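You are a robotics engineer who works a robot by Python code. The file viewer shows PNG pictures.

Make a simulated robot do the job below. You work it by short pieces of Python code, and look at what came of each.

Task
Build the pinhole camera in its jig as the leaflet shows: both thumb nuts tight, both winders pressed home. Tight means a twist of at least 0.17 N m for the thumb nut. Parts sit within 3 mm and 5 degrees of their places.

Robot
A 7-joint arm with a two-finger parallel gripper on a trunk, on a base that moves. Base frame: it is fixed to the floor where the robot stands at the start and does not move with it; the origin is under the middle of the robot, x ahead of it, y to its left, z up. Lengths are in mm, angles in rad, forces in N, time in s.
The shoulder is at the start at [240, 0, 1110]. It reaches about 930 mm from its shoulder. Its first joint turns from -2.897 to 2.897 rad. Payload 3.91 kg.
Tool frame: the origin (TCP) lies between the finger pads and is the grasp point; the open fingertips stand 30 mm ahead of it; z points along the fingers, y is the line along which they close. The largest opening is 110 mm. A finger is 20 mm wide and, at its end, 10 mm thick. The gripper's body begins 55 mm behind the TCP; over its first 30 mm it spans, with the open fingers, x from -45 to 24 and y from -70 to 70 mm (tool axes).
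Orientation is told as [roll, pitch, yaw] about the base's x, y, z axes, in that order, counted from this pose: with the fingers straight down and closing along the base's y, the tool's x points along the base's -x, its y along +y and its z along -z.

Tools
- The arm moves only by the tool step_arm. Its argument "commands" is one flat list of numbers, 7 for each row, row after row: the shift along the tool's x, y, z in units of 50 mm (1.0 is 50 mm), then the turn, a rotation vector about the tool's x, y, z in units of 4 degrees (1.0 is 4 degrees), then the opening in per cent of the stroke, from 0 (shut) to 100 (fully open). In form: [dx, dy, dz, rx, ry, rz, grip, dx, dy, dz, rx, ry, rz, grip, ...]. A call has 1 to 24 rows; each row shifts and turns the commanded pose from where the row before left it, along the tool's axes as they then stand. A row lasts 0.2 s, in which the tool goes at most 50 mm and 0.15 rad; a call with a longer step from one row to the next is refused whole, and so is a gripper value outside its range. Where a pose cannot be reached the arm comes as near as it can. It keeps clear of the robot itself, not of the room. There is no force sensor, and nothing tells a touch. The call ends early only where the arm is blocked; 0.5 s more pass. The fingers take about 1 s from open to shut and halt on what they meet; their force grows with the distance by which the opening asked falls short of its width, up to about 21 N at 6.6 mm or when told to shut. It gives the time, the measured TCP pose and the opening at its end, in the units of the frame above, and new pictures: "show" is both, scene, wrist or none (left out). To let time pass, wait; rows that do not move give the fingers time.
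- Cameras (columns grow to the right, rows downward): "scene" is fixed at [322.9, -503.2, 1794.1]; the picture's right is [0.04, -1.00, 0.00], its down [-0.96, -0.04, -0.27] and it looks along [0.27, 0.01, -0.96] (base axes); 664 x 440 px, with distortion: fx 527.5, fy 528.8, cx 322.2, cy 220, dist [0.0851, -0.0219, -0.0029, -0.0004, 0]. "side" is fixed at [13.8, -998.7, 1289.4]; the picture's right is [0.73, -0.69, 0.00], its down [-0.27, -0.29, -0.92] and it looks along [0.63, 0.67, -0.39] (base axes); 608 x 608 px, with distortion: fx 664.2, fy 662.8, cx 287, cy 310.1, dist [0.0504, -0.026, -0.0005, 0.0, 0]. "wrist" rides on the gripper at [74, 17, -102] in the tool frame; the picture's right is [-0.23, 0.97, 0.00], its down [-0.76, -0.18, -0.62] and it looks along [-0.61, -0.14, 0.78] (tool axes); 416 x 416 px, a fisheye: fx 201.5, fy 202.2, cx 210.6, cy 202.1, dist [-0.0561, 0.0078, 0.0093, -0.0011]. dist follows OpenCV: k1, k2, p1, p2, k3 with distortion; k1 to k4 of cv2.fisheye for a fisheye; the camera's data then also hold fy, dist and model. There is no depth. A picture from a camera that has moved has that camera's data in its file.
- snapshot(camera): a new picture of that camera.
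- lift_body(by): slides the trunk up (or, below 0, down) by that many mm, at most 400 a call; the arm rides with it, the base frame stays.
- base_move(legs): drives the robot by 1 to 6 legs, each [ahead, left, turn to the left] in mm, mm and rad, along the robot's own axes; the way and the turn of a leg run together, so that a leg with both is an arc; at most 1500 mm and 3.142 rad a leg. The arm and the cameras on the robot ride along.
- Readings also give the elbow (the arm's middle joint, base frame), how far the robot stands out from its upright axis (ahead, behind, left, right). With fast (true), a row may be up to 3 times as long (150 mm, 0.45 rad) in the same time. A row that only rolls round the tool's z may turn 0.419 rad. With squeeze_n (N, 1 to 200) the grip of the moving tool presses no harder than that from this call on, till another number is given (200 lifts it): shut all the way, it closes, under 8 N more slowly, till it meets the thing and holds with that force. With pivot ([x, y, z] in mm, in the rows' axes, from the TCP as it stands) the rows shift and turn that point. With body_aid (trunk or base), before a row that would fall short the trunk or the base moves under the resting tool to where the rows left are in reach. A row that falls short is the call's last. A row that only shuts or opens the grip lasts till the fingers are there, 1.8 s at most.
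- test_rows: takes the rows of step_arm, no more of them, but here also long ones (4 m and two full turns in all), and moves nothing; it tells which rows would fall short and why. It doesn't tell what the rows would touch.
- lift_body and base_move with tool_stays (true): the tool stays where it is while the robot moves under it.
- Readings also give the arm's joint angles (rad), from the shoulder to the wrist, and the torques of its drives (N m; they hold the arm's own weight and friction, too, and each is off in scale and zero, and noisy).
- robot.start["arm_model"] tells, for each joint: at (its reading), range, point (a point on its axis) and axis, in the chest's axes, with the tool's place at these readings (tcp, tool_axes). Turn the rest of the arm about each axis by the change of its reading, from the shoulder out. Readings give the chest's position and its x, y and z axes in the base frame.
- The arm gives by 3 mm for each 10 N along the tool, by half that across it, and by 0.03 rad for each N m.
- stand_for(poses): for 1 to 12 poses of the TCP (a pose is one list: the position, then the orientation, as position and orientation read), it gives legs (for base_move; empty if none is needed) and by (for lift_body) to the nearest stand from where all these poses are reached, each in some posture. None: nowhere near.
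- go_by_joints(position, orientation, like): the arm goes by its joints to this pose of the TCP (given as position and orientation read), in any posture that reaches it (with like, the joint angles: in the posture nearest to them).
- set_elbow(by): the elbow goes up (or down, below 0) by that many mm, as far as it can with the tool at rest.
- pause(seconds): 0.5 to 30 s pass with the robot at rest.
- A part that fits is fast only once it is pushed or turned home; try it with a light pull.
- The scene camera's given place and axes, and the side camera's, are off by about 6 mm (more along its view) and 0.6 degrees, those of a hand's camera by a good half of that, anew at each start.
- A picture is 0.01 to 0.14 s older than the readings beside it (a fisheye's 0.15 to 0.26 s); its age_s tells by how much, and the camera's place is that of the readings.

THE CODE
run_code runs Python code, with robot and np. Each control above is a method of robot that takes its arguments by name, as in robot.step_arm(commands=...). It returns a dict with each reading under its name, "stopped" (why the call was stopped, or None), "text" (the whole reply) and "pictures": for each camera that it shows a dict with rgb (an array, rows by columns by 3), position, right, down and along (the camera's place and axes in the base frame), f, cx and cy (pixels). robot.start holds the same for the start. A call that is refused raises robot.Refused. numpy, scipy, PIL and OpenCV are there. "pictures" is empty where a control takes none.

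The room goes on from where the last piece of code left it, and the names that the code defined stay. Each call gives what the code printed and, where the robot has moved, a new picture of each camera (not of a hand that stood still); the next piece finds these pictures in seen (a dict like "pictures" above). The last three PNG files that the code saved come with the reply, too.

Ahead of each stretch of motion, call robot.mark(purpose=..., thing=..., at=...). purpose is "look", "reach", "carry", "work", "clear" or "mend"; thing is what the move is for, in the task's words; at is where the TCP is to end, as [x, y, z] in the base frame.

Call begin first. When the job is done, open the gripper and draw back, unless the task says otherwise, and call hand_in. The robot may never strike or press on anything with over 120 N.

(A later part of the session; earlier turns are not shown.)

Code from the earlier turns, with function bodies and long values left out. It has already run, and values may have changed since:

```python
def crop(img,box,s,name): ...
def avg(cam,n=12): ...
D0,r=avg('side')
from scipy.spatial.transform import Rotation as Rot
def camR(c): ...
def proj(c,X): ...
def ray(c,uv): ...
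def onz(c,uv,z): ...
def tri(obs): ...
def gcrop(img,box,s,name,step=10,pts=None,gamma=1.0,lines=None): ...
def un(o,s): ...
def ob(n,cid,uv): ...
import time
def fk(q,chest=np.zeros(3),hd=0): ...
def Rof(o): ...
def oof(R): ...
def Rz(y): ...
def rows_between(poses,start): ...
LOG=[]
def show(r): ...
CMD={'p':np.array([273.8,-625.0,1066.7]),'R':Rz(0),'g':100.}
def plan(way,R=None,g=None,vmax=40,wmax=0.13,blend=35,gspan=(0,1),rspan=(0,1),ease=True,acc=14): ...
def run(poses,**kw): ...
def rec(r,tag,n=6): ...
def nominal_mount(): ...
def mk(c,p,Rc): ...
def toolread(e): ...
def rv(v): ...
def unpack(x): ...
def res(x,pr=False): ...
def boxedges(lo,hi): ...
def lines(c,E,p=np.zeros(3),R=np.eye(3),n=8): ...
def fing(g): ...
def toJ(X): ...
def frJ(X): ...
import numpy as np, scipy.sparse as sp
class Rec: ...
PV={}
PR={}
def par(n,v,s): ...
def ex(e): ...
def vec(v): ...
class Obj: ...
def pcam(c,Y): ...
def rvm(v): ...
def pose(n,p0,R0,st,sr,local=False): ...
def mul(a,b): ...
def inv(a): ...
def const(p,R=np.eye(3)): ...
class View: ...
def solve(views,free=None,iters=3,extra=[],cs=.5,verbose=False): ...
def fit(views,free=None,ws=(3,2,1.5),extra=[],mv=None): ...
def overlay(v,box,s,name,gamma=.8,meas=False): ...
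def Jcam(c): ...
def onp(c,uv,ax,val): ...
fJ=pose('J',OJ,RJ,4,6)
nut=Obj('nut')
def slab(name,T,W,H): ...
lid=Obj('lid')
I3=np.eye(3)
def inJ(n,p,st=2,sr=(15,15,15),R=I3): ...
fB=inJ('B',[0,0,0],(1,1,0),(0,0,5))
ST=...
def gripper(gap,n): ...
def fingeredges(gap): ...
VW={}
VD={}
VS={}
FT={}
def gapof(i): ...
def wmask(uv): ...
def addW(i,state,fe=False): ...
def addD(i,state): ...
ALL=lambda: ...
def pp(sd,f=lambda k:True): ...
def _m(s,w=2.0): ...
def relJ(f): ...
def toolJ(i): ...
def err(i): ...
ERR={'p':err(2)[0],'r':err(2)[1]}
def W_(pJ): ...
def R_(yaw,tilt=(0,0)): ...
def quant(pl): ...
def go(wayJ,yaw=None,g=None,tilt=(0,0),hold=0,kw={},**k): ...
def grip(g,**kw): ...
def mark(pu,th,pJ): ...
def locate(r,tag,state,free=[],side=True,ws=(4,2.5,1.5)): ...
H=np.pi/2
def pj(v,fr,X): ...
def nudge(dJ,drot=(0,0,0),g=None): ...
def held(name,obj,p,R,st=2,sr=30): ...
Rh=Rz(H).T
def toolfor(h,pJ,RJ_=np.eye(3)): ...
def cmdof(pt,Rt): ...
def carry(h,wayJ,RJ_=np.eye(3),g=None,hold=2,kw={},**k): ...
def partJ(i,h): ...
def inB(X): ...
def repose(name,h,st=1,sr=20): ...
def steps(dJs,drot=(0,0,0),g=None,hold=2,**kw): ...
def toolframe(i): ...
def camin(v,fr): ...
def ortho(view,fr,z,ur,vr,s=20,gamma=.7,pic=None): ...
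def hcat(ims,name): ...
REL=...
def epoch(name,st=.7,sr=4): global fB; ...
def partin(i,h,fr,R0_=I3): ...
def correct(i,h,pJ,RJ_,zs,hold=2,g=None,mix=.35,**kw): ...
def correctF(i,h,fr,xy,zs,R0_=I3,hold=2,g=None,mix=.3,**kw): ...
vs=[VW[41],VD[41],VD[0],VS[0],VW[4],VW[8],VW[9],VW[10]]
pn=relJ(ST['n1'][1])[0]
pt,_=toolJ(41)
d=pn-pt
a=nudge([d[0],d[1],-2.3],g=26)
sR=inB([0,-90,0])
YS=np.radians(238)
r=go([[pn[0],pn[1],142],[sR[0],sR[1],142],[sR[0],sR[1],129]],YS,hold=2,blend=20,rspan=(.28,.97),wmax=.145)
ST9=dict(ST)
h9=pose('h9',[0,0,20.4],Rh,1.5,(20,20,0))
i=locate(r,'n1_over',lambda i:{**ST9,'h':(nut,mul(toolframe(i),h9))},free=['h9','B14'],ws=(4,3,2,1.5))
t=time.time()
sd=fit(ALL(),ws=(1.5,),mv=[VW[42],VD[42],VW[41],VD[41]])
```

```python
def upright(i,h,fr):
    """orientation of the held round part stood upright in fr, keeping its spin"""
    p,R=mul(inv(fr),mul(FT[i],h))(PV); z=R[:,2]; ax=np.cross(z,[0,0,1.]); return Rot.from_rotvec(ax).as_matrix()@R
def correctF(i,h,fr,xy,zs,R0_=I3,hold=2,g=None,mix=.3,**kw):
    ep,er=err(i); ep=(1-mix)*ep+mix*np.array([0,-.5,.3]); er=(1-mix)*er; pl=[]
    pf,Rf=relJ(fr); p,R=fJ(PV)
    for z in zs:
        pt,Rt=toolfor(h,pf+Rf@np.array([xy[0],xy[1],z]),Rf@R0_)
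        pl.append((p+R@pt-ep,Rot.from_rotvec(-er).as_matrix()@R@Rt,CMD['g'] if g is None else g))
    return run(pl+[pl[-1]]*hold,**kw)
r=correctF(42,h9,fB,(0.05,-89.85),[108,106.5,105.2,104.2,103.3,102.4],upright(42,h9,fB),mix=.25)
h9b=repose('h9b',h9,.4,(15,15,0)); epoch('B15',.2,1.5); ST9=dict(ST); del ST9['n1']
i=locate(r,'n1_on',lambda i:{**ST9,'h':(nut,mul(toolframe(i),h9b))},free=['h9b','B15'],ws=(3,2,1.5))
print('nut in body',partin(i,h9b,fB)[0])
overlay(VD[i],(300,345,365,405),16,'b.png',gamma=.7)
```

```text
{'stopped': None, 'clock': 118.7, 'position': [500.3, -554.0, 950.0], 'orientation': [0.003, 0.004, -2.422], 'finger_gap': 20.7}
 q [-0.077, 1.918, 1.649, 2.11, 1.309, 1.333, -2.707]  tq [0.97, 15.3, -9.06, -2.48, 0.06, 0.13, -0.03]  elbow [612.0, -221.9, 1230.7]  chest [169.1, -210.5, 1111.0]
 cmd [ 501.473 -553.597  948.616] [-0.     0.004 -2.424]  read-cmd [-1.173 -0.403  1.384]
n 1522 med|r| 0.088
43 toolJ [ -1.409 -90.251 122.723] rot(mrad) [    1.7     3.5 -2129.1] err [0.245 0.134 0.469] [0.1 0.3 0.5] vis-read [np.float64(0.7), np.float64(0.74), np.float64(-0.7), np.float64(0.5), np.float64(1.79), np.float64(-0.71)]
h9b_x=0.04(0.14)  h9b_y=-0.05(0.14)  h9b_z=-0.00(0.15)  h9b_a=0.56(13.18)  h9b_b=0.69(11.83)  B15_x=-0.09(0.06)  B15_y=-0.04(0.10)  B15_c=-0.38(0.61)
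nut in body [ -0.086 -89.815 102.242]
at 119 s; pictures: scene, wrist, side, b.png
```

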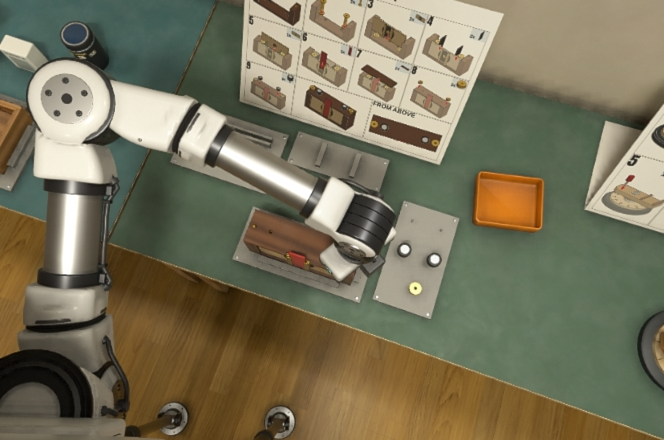

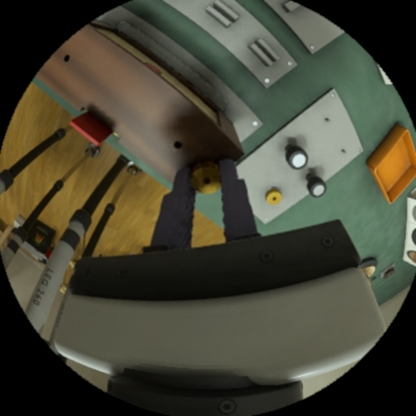

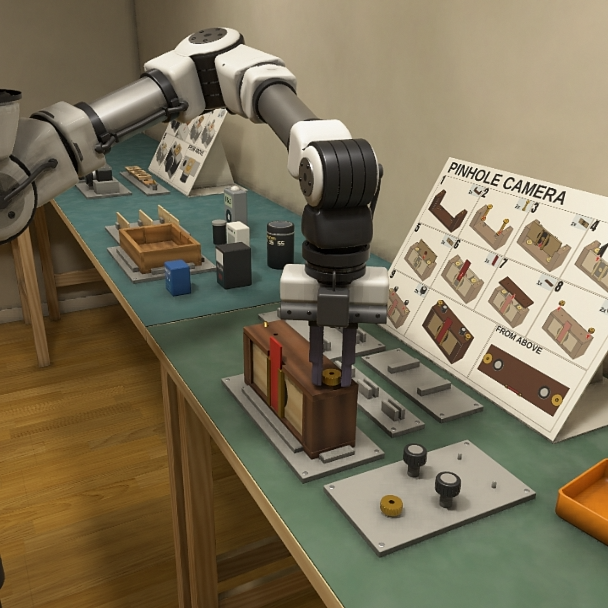

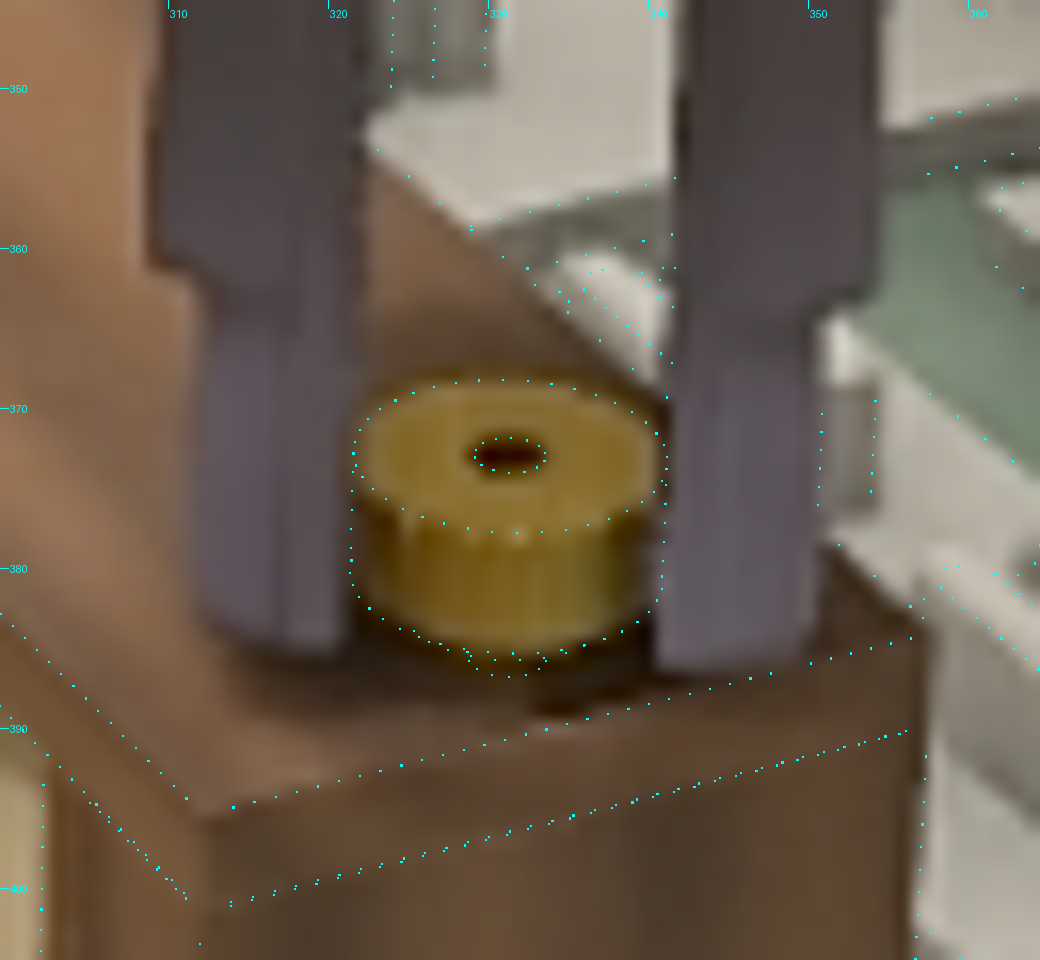

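```python
r=steps([[0,0,-.7],[0,0,-1.4],[0,0,-2.0]])
h9c=repose('h9c',h9b,.4,(15,15,0))
i=locate(r,'n1_on2',lambda i:{**ST9,'h':(nut,mul(toolframe(i),h9c))},free=['h9c'],ws=(3,2,1.5))
print('nut in body',partin(i,h9c,fB)[0])
overlay(VD[i],(300,345,365,405),16,'b.png',gamma=.6)
```

```text
{'stopped': None, 'clock': 119.8, 'position': [502.4, -554.1, 948.5], 'orientation': [0.003, 0.002, -2.422], 'finger_gap': 20.7}
 q [-0.079, 1.916, 1.651, 2.11, 1.312, 1.332, -2.707]  tq [0.84, 14.62, -7.57, -2.08, -0.12, 0.6, -0.02]  elbow [612.0, -221.9, 1230.7]  chest [168.9, -210.6, 1111.0]
 cmd [ 501.472 -553.593  946.616] [-0.     0.004 -2.424]  read-cmd [ 0.928 -0.507  1.884]
n 1543 med|r| 0.084
44 toolJ [ -0.934 -90.056 121.933] rot(mrad) [    2.5     2.3 -2129. ] err [0.757 0.18  1.678] [-1.3  0.7  0.7] vis-read [np.float64(-0.09), np.float64(-0.4), np.float64(0.53), np.float64(0.21), np.float64(1.51), np.float64(-2.11)]
h9c_x=-0.03(0.13)  h9c_y=0.05(0.13)  h9c_z=0.03(0.14)  h9c_a=-1.71(13.06)  h9c_b=-0.90(12.14)
nut in body [  0.411 -89.699 101.419]
at 120 s; pictures: scene, wrist, side, b.png
```

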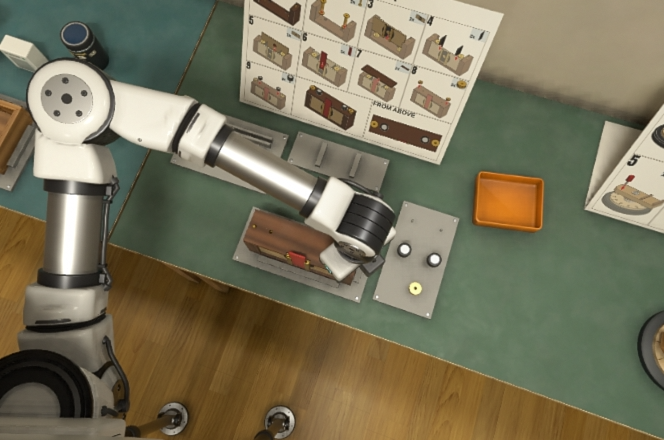

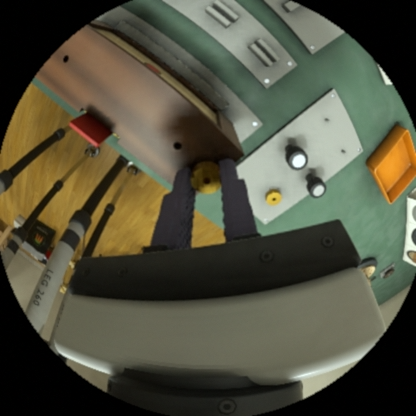

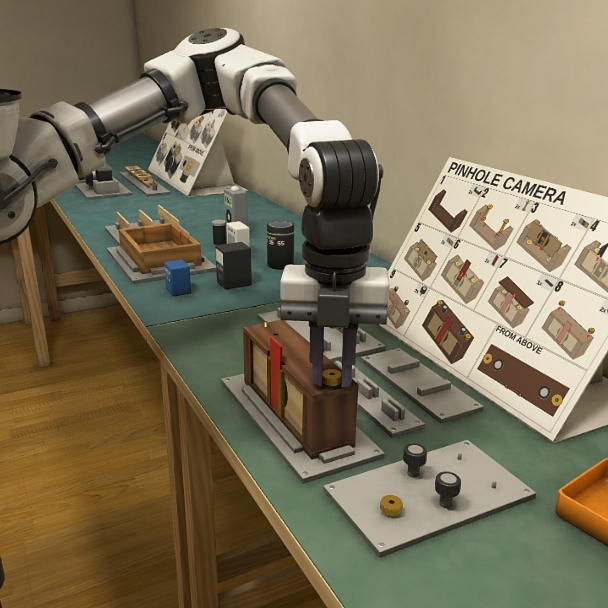

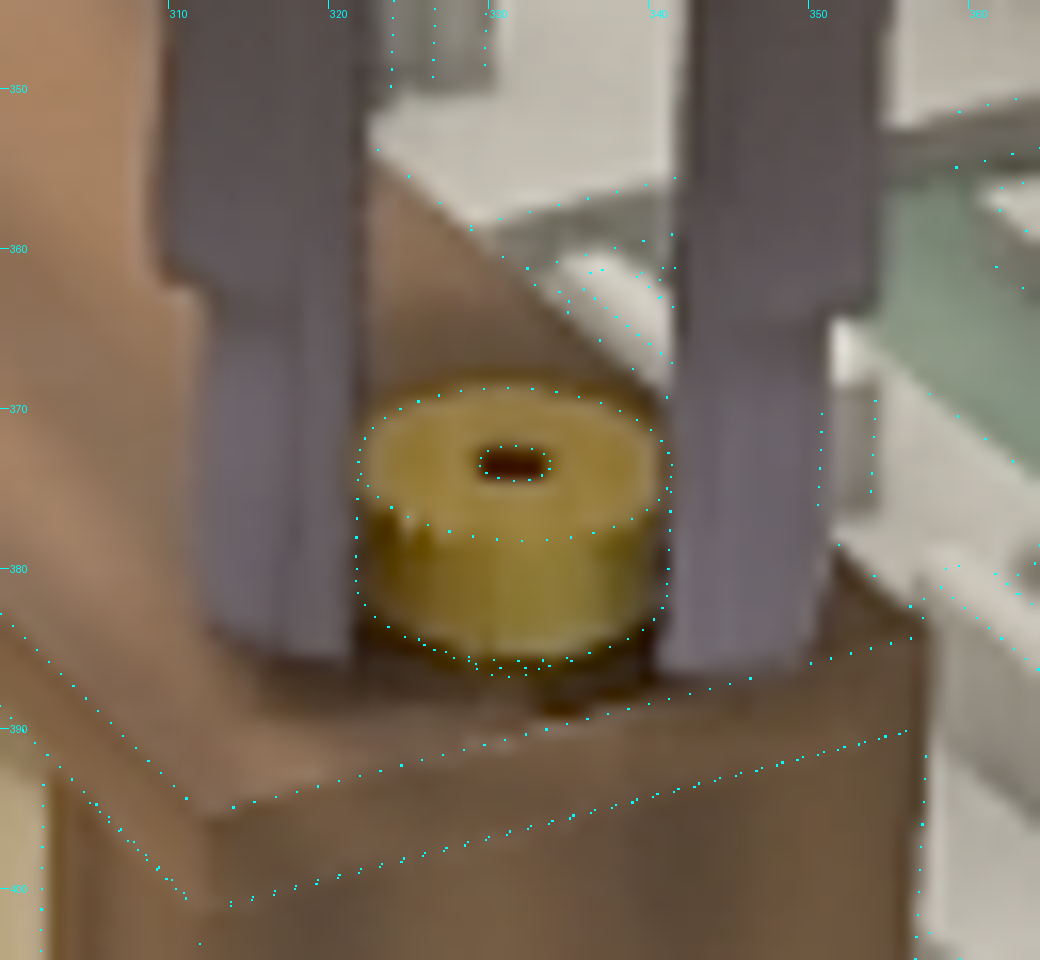

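```python
def roll(total,step=.36,e=(0,0),dz=0,g=None,hold=0,ramp=True,**kw):
    n=int(np.ceil(abs(total)/step)); w=np.ones(n)
    if ramp and n>=2:
        w=np.r_[.5,np.ones(n-1),.5]
    f=np.cumsum(w)/w.sum(); e3=np.array([e[0],e[1],0.]); c=CMD['p']+CMD['R']@e3; pl=[]
    for fi in f:
        R=CMD['R']@Rot.from_rotvec([0,0,total*fi]).as_matrix()
        pl.append((c-R@e3+CMD['R'][:,2]*dz*fi,R,CMD['g'] if g is None else g))
    return run(pl+[pl[-1]]*hold,**kw)
mark('work','thumb nut',[sR[0],sR[1],119])
try:
    r=roll(np.pi,e=(.6,.15),dz=.5,hold=2)
except robot.Refused as ex_:
    print('refused',ex_); r=roll(np.pi,hold=2)
h9d=repose('h9d',h9c,.5,(15,15,0)); epoch('B16',.4,3); ST9=dict(ST); del ST9['n1']
i=locate(r,'n1_t1',lambda i:{**ST9,'h':(nut,mul(toolframe(i),h9d))},free=['h9d','B16'],ws=(3,2,1.5))
print('nut in body',partin(i,h9d,fB)[0])
overlay(VD[i],(300,345,365,405),16,'b.png',gamma=.6)
```

```text
{'stopped': None, 'clock': 122.3, 'position': [502.7, -554.3, 947.0], 'orientation': [-0.002, -0.008, 0.725], 'finger_gap': 20.5}
 q [-0.084, 1.691, 1.534, 2.11, 1.454, 1.545, 0.389]  tq [2.26, 14.1, -8.21, -1.3, -0.27, -0.51, -0.01]  elbow [628.4, -214.3, 1160.4]  chest [169.9, -209.2, 1114.9]
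 cmd [ 502.575 -553.028  946.121] [ 0.    -0.004  0.718]  read-cmd [ 0.125 -1.272  0.879]
n 1488 med|r| 0.104
45 toolJ [  0.247 -89.39  121.226] rot(mrad) [  -3.9   -5.  1024.4] err [ 0.977 -0.088  1.466] [-0.5 -2.3 12.4] vis-read [np.float64(0.64), np.float64(0.16), np.float64(0.6), np.float64(-1.39), np.float64(-0.39), np.float64(5.64)]
h9d_x=-0.23(0.21)  h9d_y=-0.03(0.12)  h9d_z=-0.05(0.26)  h9d_a=-1.38(12.89)  h9d_b=-0.93(12.05)  B16_x=0.33(0.06)  B16_y=-0.51(0.11)  B16_c=-1.45(0.80)
nut in body [  0.669 -89.247 100.76 ]
at 122 s; pictures: scene, wrist, side, b.png
```

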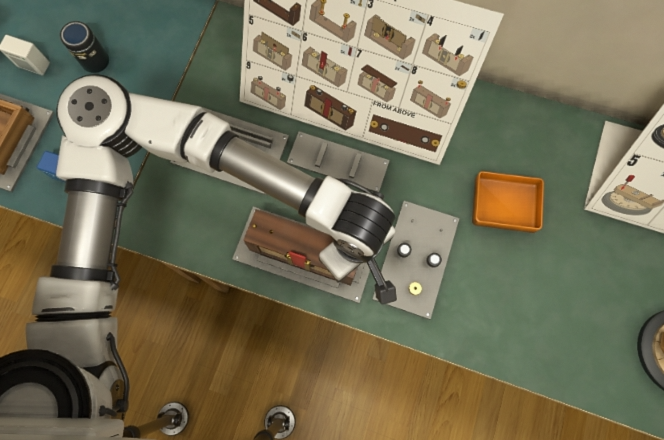

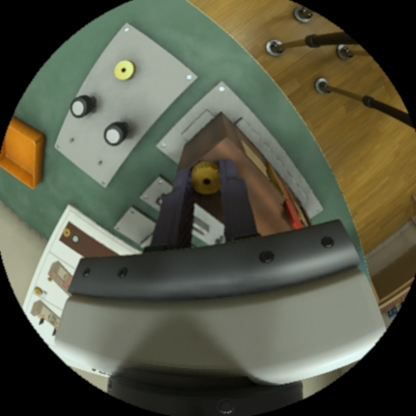

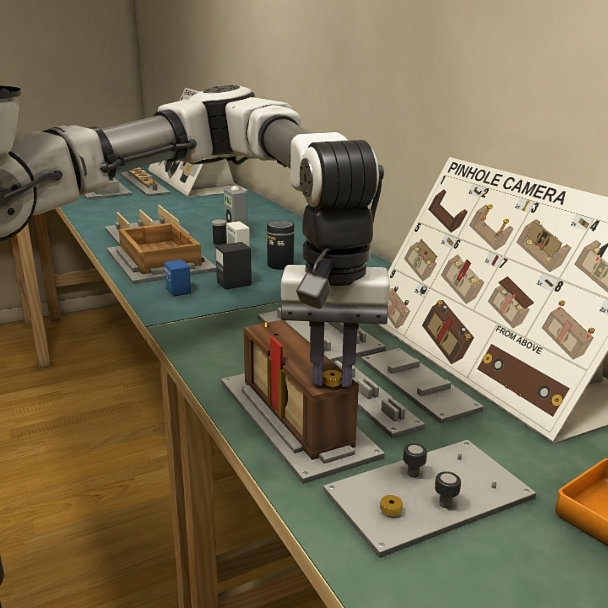

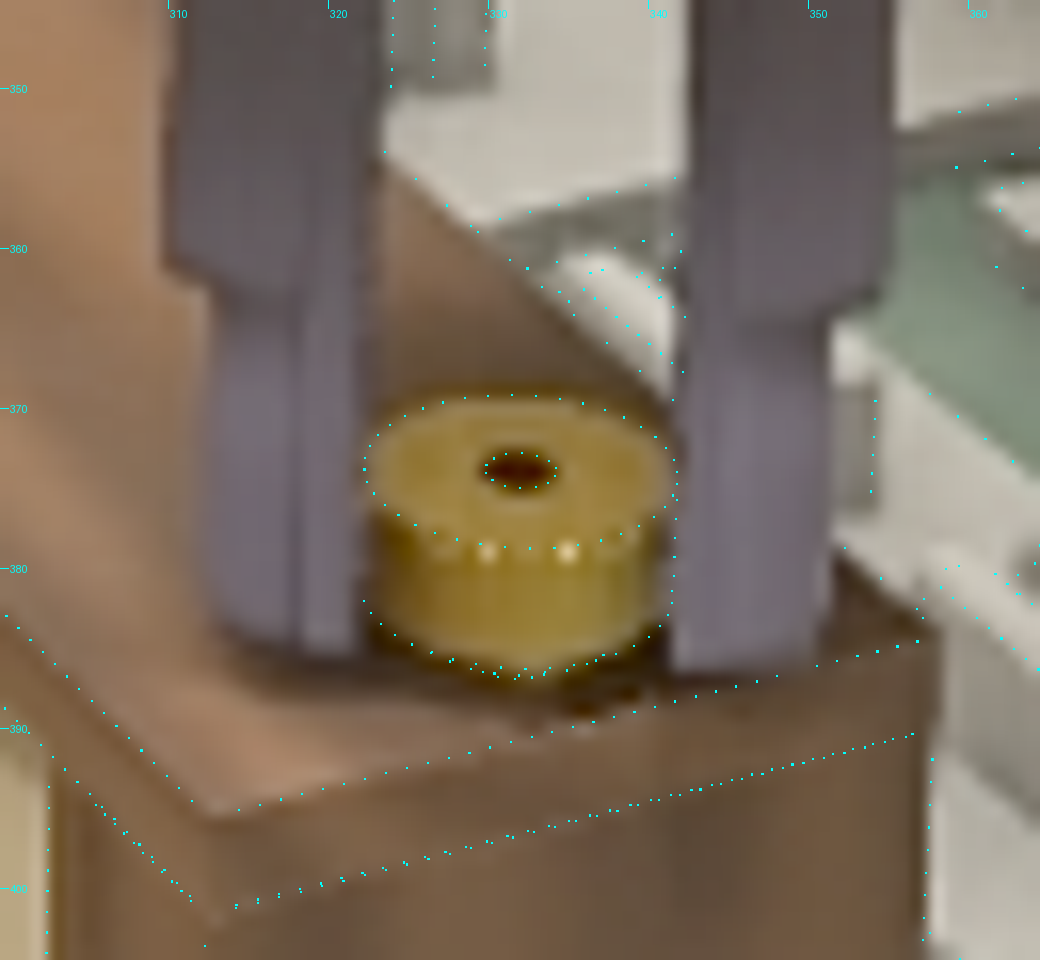

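```python
import inspect
print(LOG[-1]['r'])
for k in range(40,len(LOG)):
    r=LOG[k]['r']; print(k,LOG[k]['tag'],{kk:r[kk] for kk in r if 'torq' in kk or 'joint' in kk or 'open' in kk})
gcrop(LOG[-1]['D']['rgb'] if isinstance(LOG[-1]['D'],dict) else LOG[-1]['D'],(280,300,390,420),7,'a.png')
gcrop(LOG[-1]['W']['rgb'] if isinstance(LOG[-1]['W'],dict) else LOG[-1]['W'],(0,0,416,416),2,'b.png')
```

```text
{'stopped': None, 'clock': 122.3, 'position': [502.7, -554.3, 947.0], 'orientation': [-0.002, -0.008, 0.725], 'finger_gap': 20.5, 'joint angles': [-0.084, 1.691, 1.534, 2.11, 1.454, 1.545, 0.389], 'joint torques': [2.26, 14.1, -8.21, -1.3, -0.27, -0.51, -0.01], 'elbow': [628.4, -214.3, 1160.4], "joints allow a turn about the tool's z of": [2.618, -3.491], 'trunk travel left (down, up)': [-627.0, 56.0], 'robot x, y, heading': [29.2, -210.3, -0.002], 'stands out': [667.0, 340.0, 340.0, 401.0], 'chest position': [169.9, -209.2, 1114.9], 'chest axes': [[1.0, -0.0013, 0.0001], [0.0013, 1.0, -0.0004], [-0.0001, 0.0004, 1.0]]}
40 lid_down {'joint angles': [-0.251, 1.71, 1.583, 2.22, 1.468, 1.477, -0.091], 'joint torques': [1.27, 13.96, -7.11, -1.04, 0.0, -0.09, 0.02], "joints allow a turn about the tool's z of": [2.967, -2.967]}
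41 n1_at {'joint angles': [0.169, 1.651, 1.756, 1.925, 1.557, 1.37, -0.361], 'joint torques': [1.17, 17.02, -9.77, -0.75, 0.09, 0.01, -0.05], "joints allow a turn about the tool's z of": [3.316, -2.618]}
42 n1_over {'joint angles': [-0.089, 1.922, 1.634, 2.103, 1.29, 1.344, -2.693], 'joint torques': [0.97, 14.6, -9.08, -2.22, 0.03, 0.15, 0.02], "joints allow a turn about the tool's z of": [5.76, -0.349]}
43 n1_on {'joint angles': [-0.077, 1.918, 1.649, 2.11, 1.309, 1.333, -2.707], 'joint torques': [0.97, 15.3, -9.06, -2.48, 0.06, 0.13, -0.03], "joints allow a turn about the tool's z of": [5.76, -0.349]}
44 n1_on2 {'joint angles': [-0.079, 1.916, 1.651, 2.11, 1.312, 1.332, -2.707], 'joint torques': [0.84, 14.62, -7.57, -2.08, -0.12, 0.6, -0.02], "joints allow a turn about the tool's z of": [5.76, -0.349]}
45 n1_t1 {'joint angles': [-0.084, 1.691, 1.534, 2.11, 1.454, 1.545, 0.389], 'joint torques': [2.26, 14.1, -8.21, -1.3, -0.27, -0.51, -0.01], "joints allow a turn about the tool's z of": [2.618, -3.491]}
at 122 s; pictures: a.png, b.png
```

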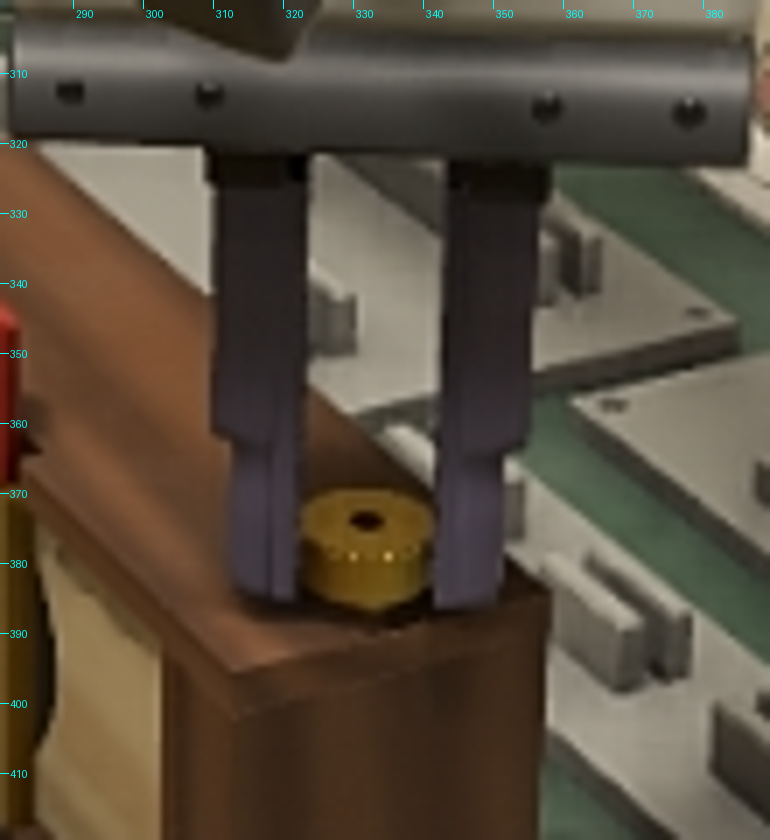

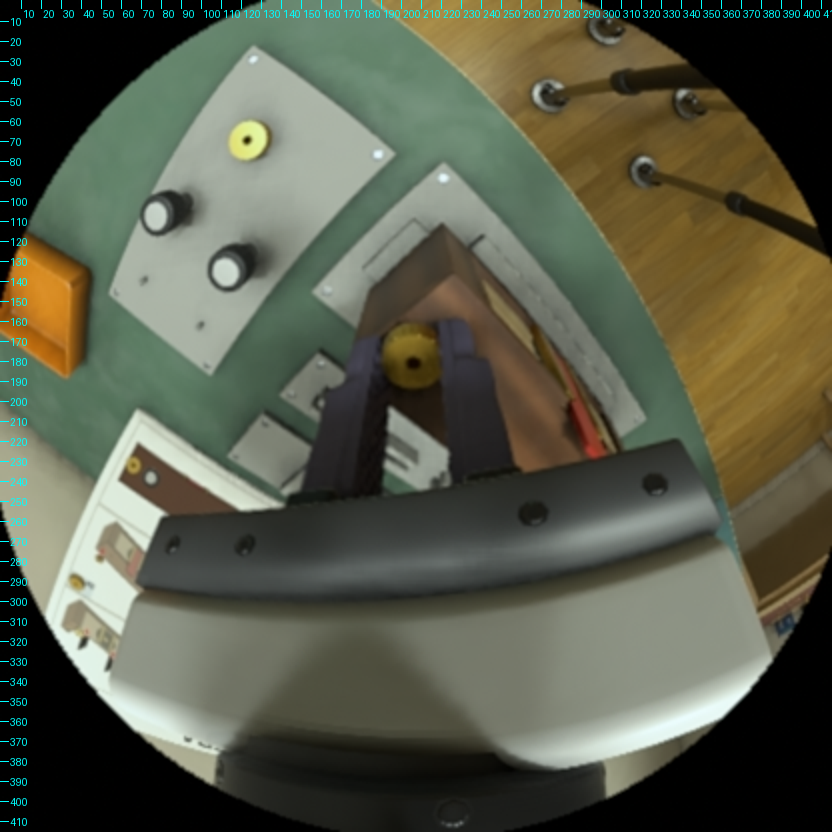

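```python
def roll(total,step=.36,e=(0,0),dz=0,dJ=(0,0,0),g=None,hold=0,ramp=True,ret=False,**kw):
    n=int(np.ceil(abs(total)/step)); w=np.ones(n)
    if ramp and n>=2:
        w=np.r_[.5,np.ones(n-1),.5]
    f=np.cumsum(w)/w.sum(); e3=np.array([e[0],e[1],0.]); c=CMD['p']+CMD['R']@e3; pl=[]
    dW=fJ(PV)[1]@np.array(dJ,float)
    for fi in f:
        R=CMD['R']@Rot.from_rotvec([0,0,total*fi]).as_matrix()
        pl.append((c-R@e3+CMD['R'][:,2]*dz*fi+dW*fi,R,CMD['g'] if g is None else g))
    pl=pl+[pl[-1]]*hold
    return pl if ret else run(pl,**kw)
mark('work','thumb nut',(0,-89.85,120.7))
r=roll(2.35,e=(.4,.15),dz=.3,dJ=(-.3,-.2,0),hold=2)
print([k for k in PV if k.startswith('h9')], 'h' in globals(), fB)
```

```text
{'stopped': None, 'clock': 124.5, 'position': [503.1, -554.8, 947.8], 'orientation': [0.003, -0.002, -1.636], 'finger_gap': 20.5}
 q [-0.077, 1.607, 1.48, 2.107, 1.494, 1.63, 2.74]  tq [1.19, 14.78, -8.67, -1.1, 0.12, 0.19, 0.02]  elbow [631.5, -217.9, 1130.4]  chest [169.6, -210.1, 1112.1]
 cmd [ 501.657 -553.672  945.818] [ 0.003  0.003 -1.632]  read-cmd [ 1.443 -1.128  1.982]
['h9_x', 'h9_y', 'h9_z', 'h9_a', 'h9_b', 'h9_c', 'h9b_x', 'h9b_y', 'h9b_z', 'h9b_a', 'h9b_b', 'h9b_c', 'h9c_x', 'h9c_y', 'h9c_z', 'h9c_a', 'h9c_b', 'h9c_c', 'h9d_x', 'h9d_y', 'h9d_z', 'h9d_a', 'h9d_b', 'h9d_c'] False <function mul.<locals>.f at 0x7f276322e3e0>
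at 125 s; pictures: scene, wrist, side
```

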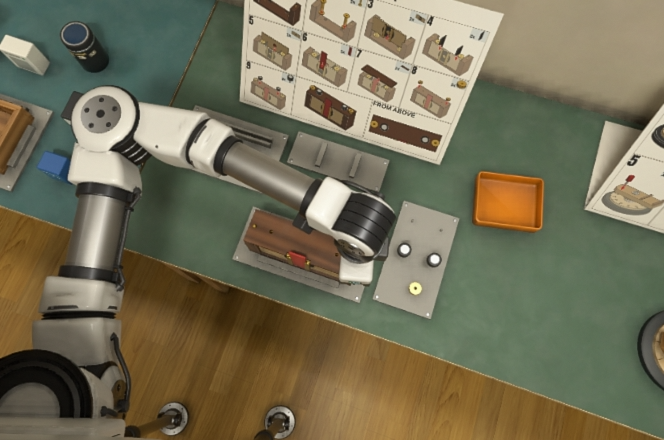

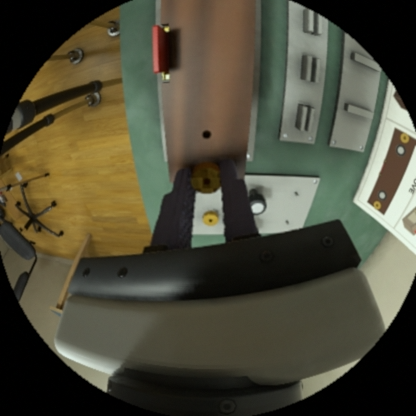

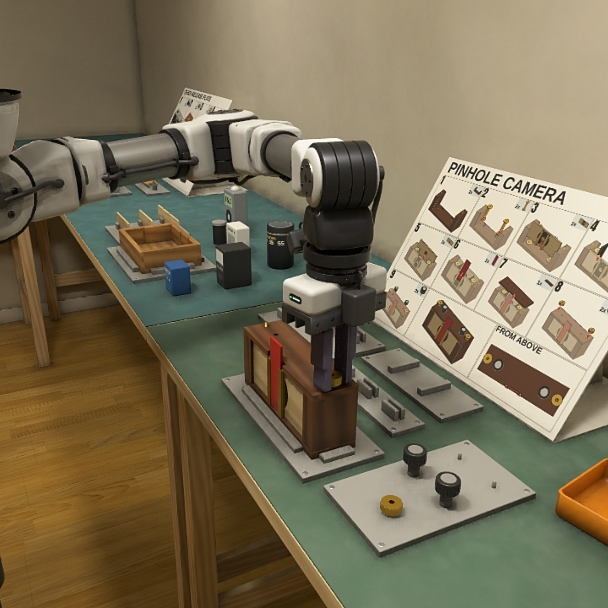

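```python
def meas(r,tag,hprev,name,Bn=None,base=None,obj=None):
    base=ST9 if base is None else base; obj=nut if obj is None else obj
    if Bn: 
        epoch(Bn,.4,3)
    b={k:ST[k] for k in base}
    h=repose(name,hprev,.4,(10,10,0))
    i=locate(r,tag,lambda i:{**b,'h':(obj,mul(toolframe(i),h))},free=[name]+([Bn] if Bn else []))
    print('part in body',partin(i,h,fB),'body',relJ(fB)[0])
    return i,h
i,h9e=meas(r,'n1_t2',h9d,'h9e','B17')
overlay(VW[i],(160,120,260,220),7,'a.png'); overlay(VD[i],(300,345,365,405),11,'b.png')
```

```text
n 1342 med|r| 0.092
46 toolJ [ -0.68  -90.478 121.203] rot(mrad) [    1.6    -3.7 -1338.5] err [ 0.692 -0.217  1.746] [-4.7  2.7 -0.5] vis-read [np.float64(-0.29), np.float64(1.26), np.float64(-0.78), np.float64(-0.35), np.float64(2.36), np.float64(0.51)]
B17_x=-0.12(0.06)  B17_y=-0.10(0.12)  B17_c=-1.45(0.71)  h9e_x=0.34(0.14)  h9e_y=-0.11(0.15)  h9e_z=-0.03(0.18)  h9e_a=0.37(9.63)  h9e_b=1.05(9.37)
part in body (array([  0.059, -89.331, 100.764]), array([    6.9,    -3.9, -2900.2])) body [-0.055 -0.483 -0.   ]
at 125 s; pictures: a.png, b.png
```

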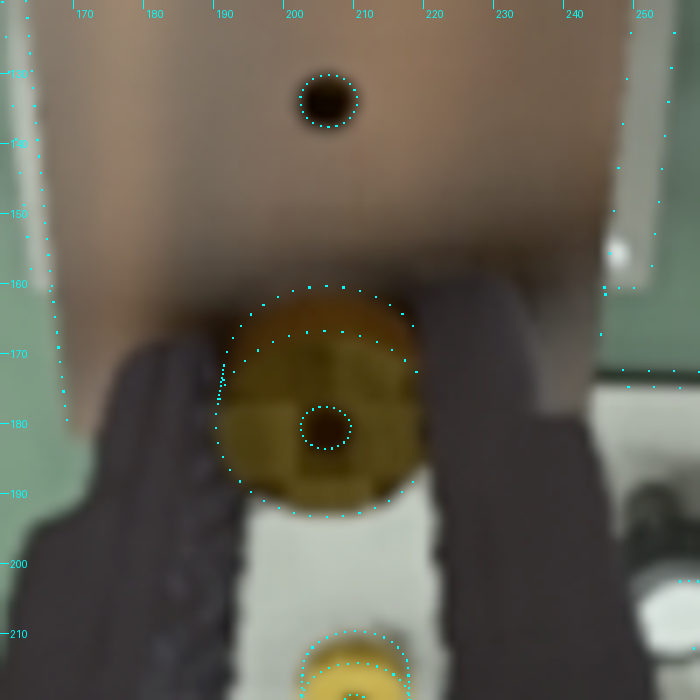

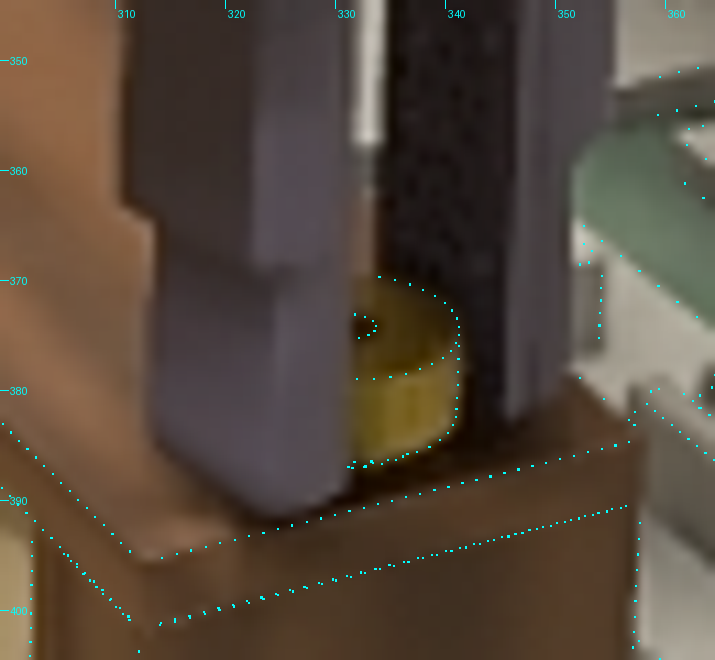

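```python
from PIL import Image
import cv2
def img(e,k): 
    a=e[k]; return a['rgb'] if isinstance(a,dict) else a
def crops(idx,k,box,s,name,gain=1.0):
    ims=[]
    for i in idx:
        a=np.asarray(img(LOG[i],k),float)[box[1]:box[3],box[0]:box[2]]
        a=np.clip(255*(a*gain/255)**.7,0,255).astype(np.uint8)
        ims.append(cv2.resize(a,None,fx=s,fy=s,interpolation=cv2.INTER_CUBIC))
    Image.fromarray(np.hstack(ims)).save(name)
crops([43,44,45,46],'D',(318,364,346,396),12,'a.png',1.3)
for i in [43,44,45,46]:
    a=np.asarray(img(LOG[i],'D'),float)
    print(i, (a[366:392,333:337,0]-a[366:392,333:337,2]).mean(1).round(0))
```

```text
43 [28. 30. 41. 58. 73. 76. 72. 64. 74. 80. 83. 82. 76. 70. 66. 66. 68. 66. 58. 40. 20. 19. 19. 25. 35. 39.]
44 [27. 28. 36. 51. 68. 76. 74. 64. 63. 77. 82. 83. 80. 76. 73. 72. 71. 68. 62. 48. 27. 21. 20. 26. 35. 39.]
45 [26. 26. 29. 41. 60. 74. 77. 71. 60. 74. 83. 90. 92. 92. 89. 86. 85. 85. 83. 73. 54. 33. 24. 28. 36. 41.]
46 [17. 18. 18. 21. 28. 35. 40. 40. 37. 39. 42. 46. 51. 61. 67. 70. 70. 71. 69. 62. 47. 25. 18. 19. 25. 30.]
at 125 s; pictures: a.png
```

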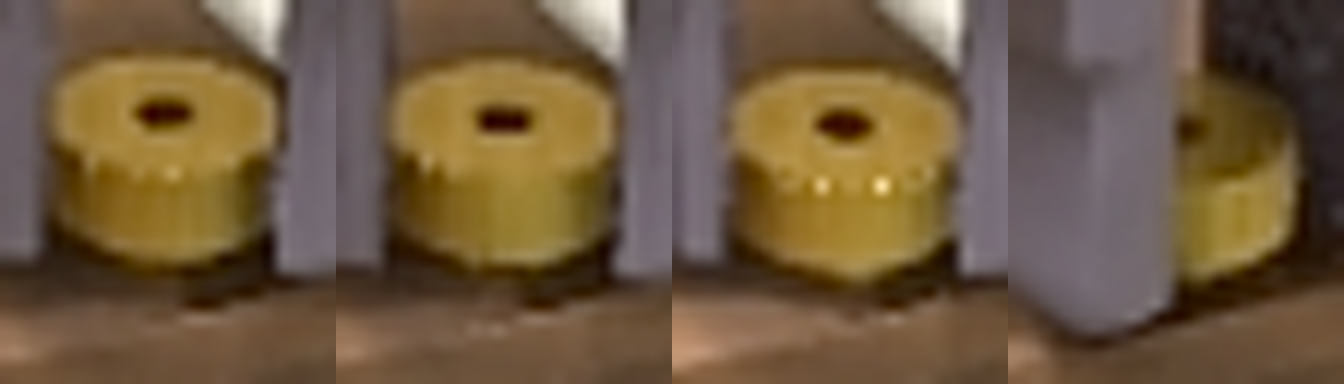

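```python
mark('work','thumb nut',(0,-89.85,121))
pl=[(CMD['p'],CMD['R'],28)]+roll(-5.5,step=.41,dz=-1.0,g=28,hold=2,ret=True)
r=run(pl)
p0,R0=mul(inv(fB),mul(FT[i],h9e))(PV)
fn1=pose('n1a',p0,I3,1.0,(20,20,0))
epoch('B18',.4,3)
b={k:ST[k] for k in ST9}
i=locate(r,'n1_free',{**b,'n1':(nut,mul(fB,fn1))},free=['n1a','B18'])
print(fn1(PV)[0],oof(fn1(PV)[1]),relJ(fB)[0])
overlay(VW[i],(160,120,260,220),7,'a.png'); overlay(VD[i],(300,345,365,405),11,'b.png')
```

```text
{'stopped': None, 'clock': 128.9, 'position': [502.8, -554.7, 947.3], 'orientation': [-0.002, 0.0, -2.412], 'finger_gap': 30.8}
 q [-0.077, 1.908, 1.653, 2.107, 1.316, 1.335, -2.717]  tq [1.36, 14.65, -9.44, -2.18, 0.09, 0.14, 0.0]  elbow [612.2, -219.8, 1226.4]  chest [169.8, -210.2, 1112.1]
 cmd [ 501.653 -553.675  946.818] [ 0.     0.004 -2.415]  read-cmd [ 1.147 -1.025  0.482]
n 1538 med|r| 0.092
47 toolJ [ -0.831 -90.826 120.469] rot(mrad) [-3140.6    -5.5 -1882.6] err [ 0.45  -0.502  0.012] [-0.7  5.2 -2.8] vis-read [np.float64(0.33), np.float64(0.58), np.float64(-0.36), np.float64(0.7), np.float64(1.27), np.float64(-6.95)]
n1a_x=0.24(0.14)  n1a_y=-0.15(0.14)  n1a_z=-0.03(0.12)  n1a_a=-3.28(14.50)  n1a_b=3.43(14.50)  B18_x=-0.06(0.06)  B18_y=-0.05(0.11)  B18_c=1.17(0.68)
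[  0.295 -89.481 100.734] [0.006 0.002 2.9  ] [-0.119 -0.529 -0.   ]
at 129 s; pictures: scene, wrist, side, a.png, b.png
```

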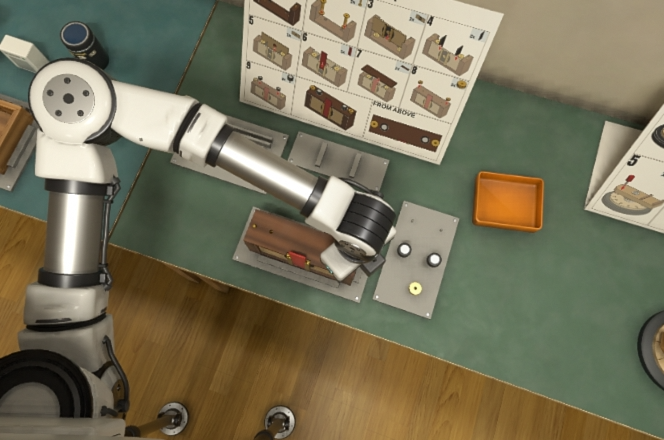

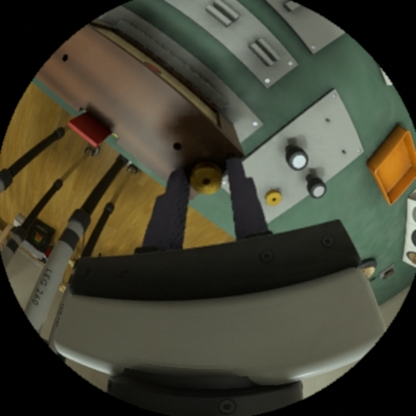

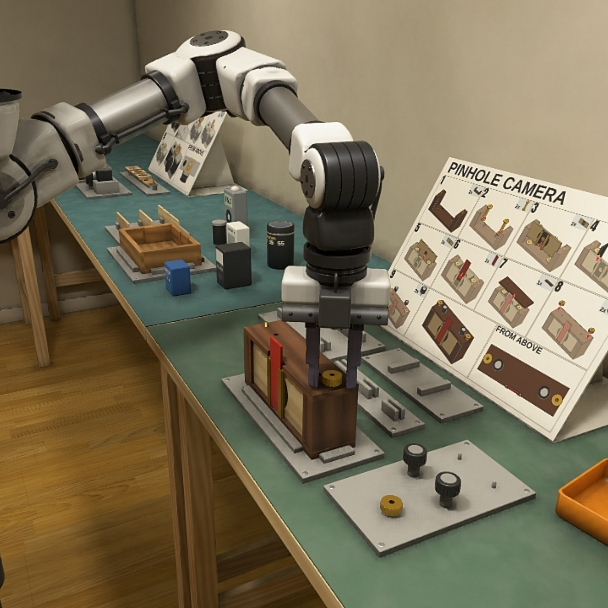

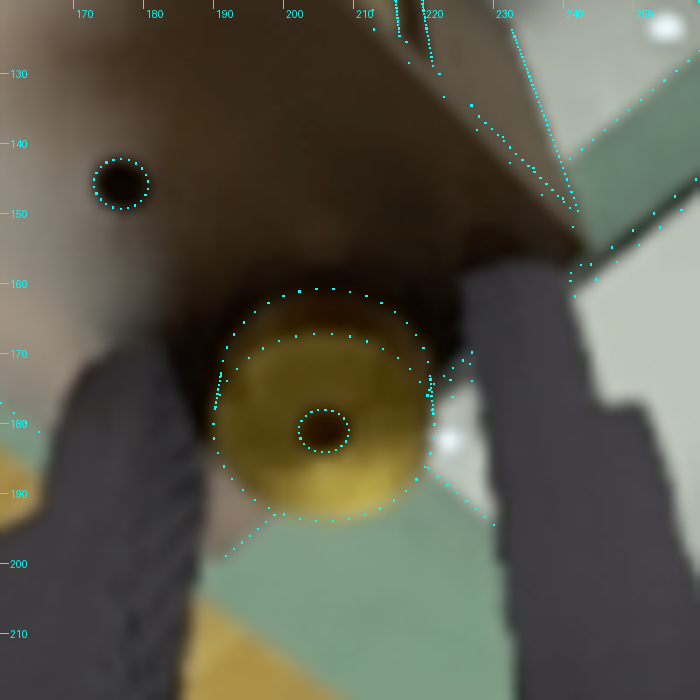

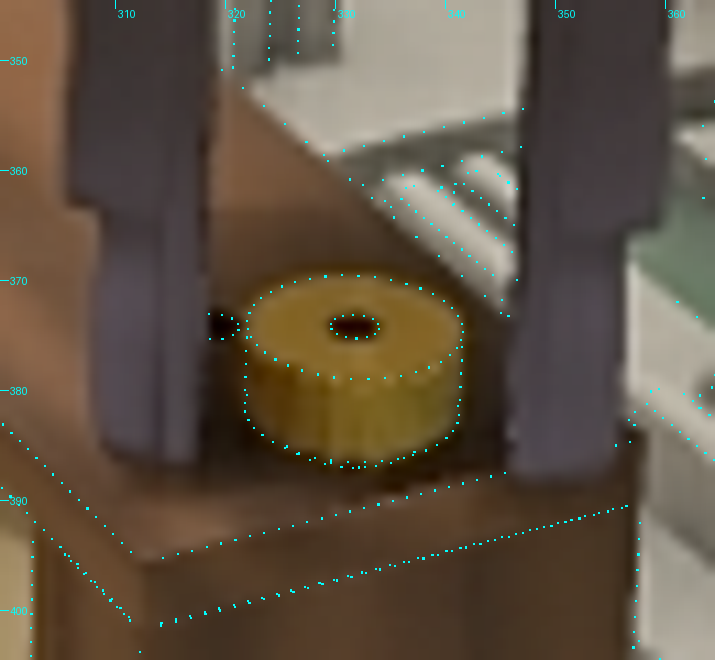

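```python
pn=inB(fn1(PV)[0]); pt=toolJ(i)[0]; d=(pn-pt)*[1,1,0]; print(pn,pt,d)
a=nudge(d*.9)
r=run([a,(a[0],a[1],0)],squeeze_n=200)
r=roll(5.5,step=.40,dz=1.3,hold=2)
def gripfit(r,tag,name,Bn,zrel):
    epoch(Bn,.4,3)
    b={k:ST[k] for k in ST9}
    h=pose(name,[0,0,zrel],Rh,(1,.4,1.5),(10,10,0))
    i=locate(r,tag,lambda i:{**b,'h':(nut,mul(toolframe(i),h))},free=[name,Bn])
    print('part in body',partin(i,h,fB),'body',relJ(fB)[0]); return i,h
i,h9f=gripfit(r,'n1_t3','h9f','B19',19.8)
crops([44,45,46,47,i],'D',(318,364,346,396),10,'a.png',1.3)
```

```text
[ -0.53  -90.009 100.734] [ -0.831 -90.826 120.469] [ 0.301  0.816 -0.   ]
{'stopped': None, 'clock': 129.8, 'position': [501.5, -554.2, 947.1], 'orientation': [-0.002, 0.0, -2.413], 'finger_gap': 20.5}
 q [-0.08, 1.908, 1.653, 2.108, 1.316, 1.335, -2.716]  tq [0.94, 14.7, -8.84, -1.88, -0.11, 0.22, 0.05]  elbow [612.3, -216.1, 1226.9]  chest [169.8, -210.2, 1112.1]
 cmd [ 502.125 -553.05   946.819] [-3.138 -0.001 -2.174]  read-cmd [-0.625 -1.15   0.281]
{'stopped': None, 'clock': 133.3, 'position': [501.8, -554.3, 947.8], 'orientation': [0.002, 0.001, -1.634], 'finger_gap': 20.4}
 q [-0.08, 1.625, 1.47, 2.107, 1.475, 1.632, 2.742]  tq [1.51, 16.28, -9.45, -1.02, 0.04, 0.2, -0.07]  elbow [632.7, -216.6, 1127.1]  chest [170.1, -209.5, 1104.0]
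 cmd [ 502.13  -553.046  945.519] [-3.136 -0.003 -1.391]  read-cmd [-0.33  -1.254  2.281]
n 1255 med|r| 0.105
48 toolJ [  0.547 -89.628 117.913] rot(mrad) [-3139.     -9.6 -1091.4] err [ 1.638 -0.378 -1.245] [-5.3  2.7  5.3] vis-read [np.float64(-0.04), np.float64(0.62), np.float64(-1.35), np.float64(-2.66), np.float64(1.92), np.float64(7.51)]
B19_x=0.23(0.07)  B19_y=1.16(0.13)  B19_c=-1.22(0.80)  h9f_x=1.37(0.17)  h9f_y=0.12(0.17)  h9f_z=-1.66(0.23)  h9f_a=0.05(9.68)  h9f_b=-0.57(9.58)
part in body (array([  1.093, -88.954,  99.766]), array([    3. ,    -6.8, -2894.4])) body [ 0.107  0.626 -0.   ]
at 133 s; pictures: scene, wrist, side, a.png
```

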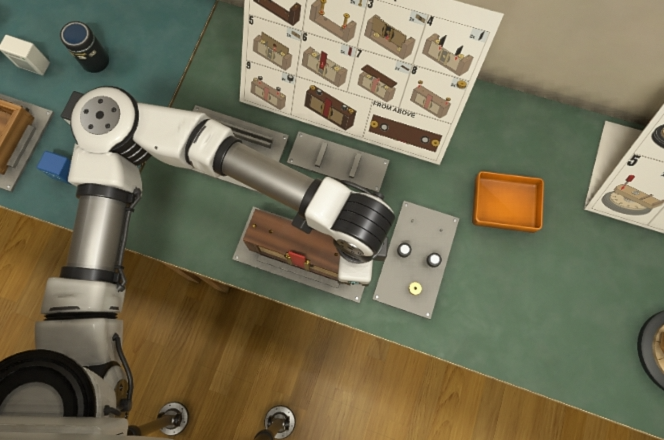

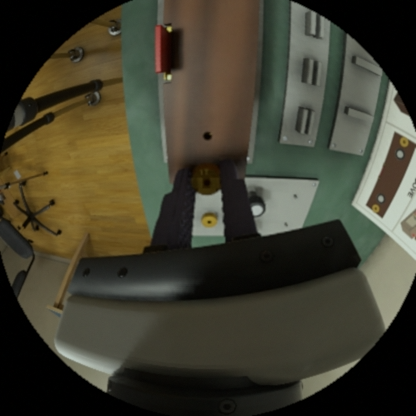

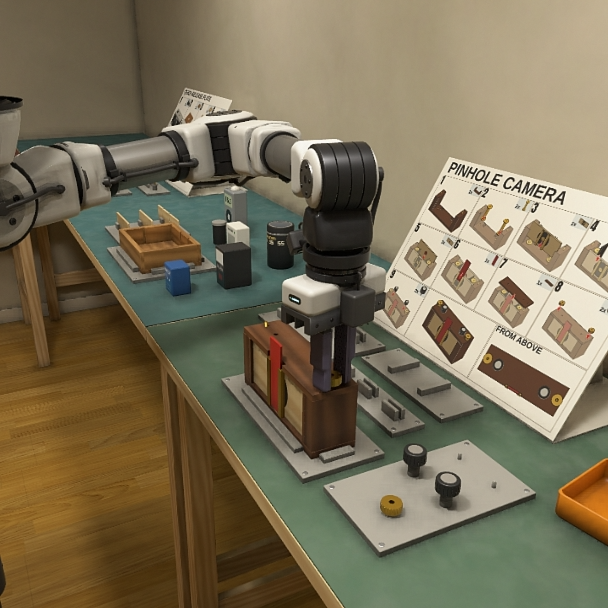

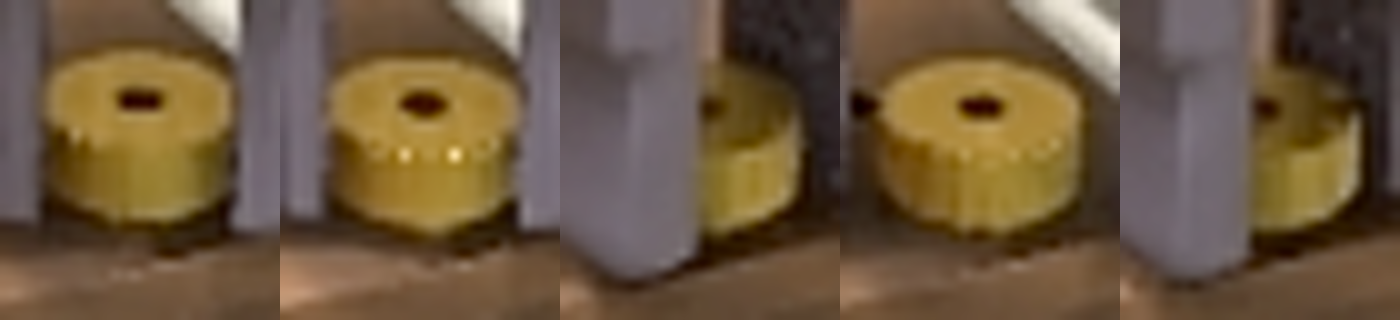

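```python
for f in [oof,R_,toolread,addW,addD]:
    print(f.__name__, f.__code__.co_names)
R0=np.diag([-1.,1,-1]); print(oof(CMD['R']),LOG[-1]['r']['orientation'])
import types
used=set()
for n,f in list(globals().items()):
    if isinstance(f,types.FunctionType): used|=set(f.__code__.co_names)
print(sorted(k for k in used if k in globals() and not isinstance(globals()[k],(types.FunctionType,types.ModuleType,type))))
overlay(VW[i],(130,20,290,240),4,'a.png'); overlay(VD[i],(225,290,375,460),5,'b.png')
print(toolread(LOG[i]), LOG[i]['r']['position'], toolread(LOG[46])[0],LOG[46]['r']['position'])
```

```text
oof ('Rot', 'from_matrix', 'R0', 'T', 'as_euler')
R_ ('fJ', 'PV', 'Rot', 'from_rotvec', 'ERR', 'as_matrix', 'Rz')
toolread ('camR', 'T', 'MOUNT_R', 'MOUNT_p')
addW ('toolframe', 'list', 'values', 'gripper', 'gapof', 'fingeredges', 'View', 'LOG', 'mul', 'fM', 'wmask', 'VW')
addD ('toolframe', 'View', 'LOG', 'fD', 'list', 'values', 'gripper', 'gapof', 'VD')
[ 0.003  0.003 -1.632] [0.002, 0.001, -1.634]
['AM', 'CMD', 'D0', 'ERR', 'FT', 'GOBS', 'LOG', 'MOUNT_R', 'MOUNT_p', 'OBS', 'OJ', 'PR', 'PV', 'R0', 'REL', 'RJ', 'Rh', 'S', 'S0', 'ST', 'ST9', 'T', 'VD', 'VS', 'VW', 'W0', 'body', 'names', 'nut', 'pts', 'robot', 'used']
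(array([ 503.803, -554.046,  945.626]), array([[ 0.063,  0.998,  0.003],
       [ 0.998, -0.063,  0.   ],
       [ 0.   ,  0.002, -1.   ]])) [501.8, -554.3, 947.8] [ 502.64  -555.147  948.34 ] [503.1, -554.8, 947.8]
at 133 s; pictures: a.png, b.png
```

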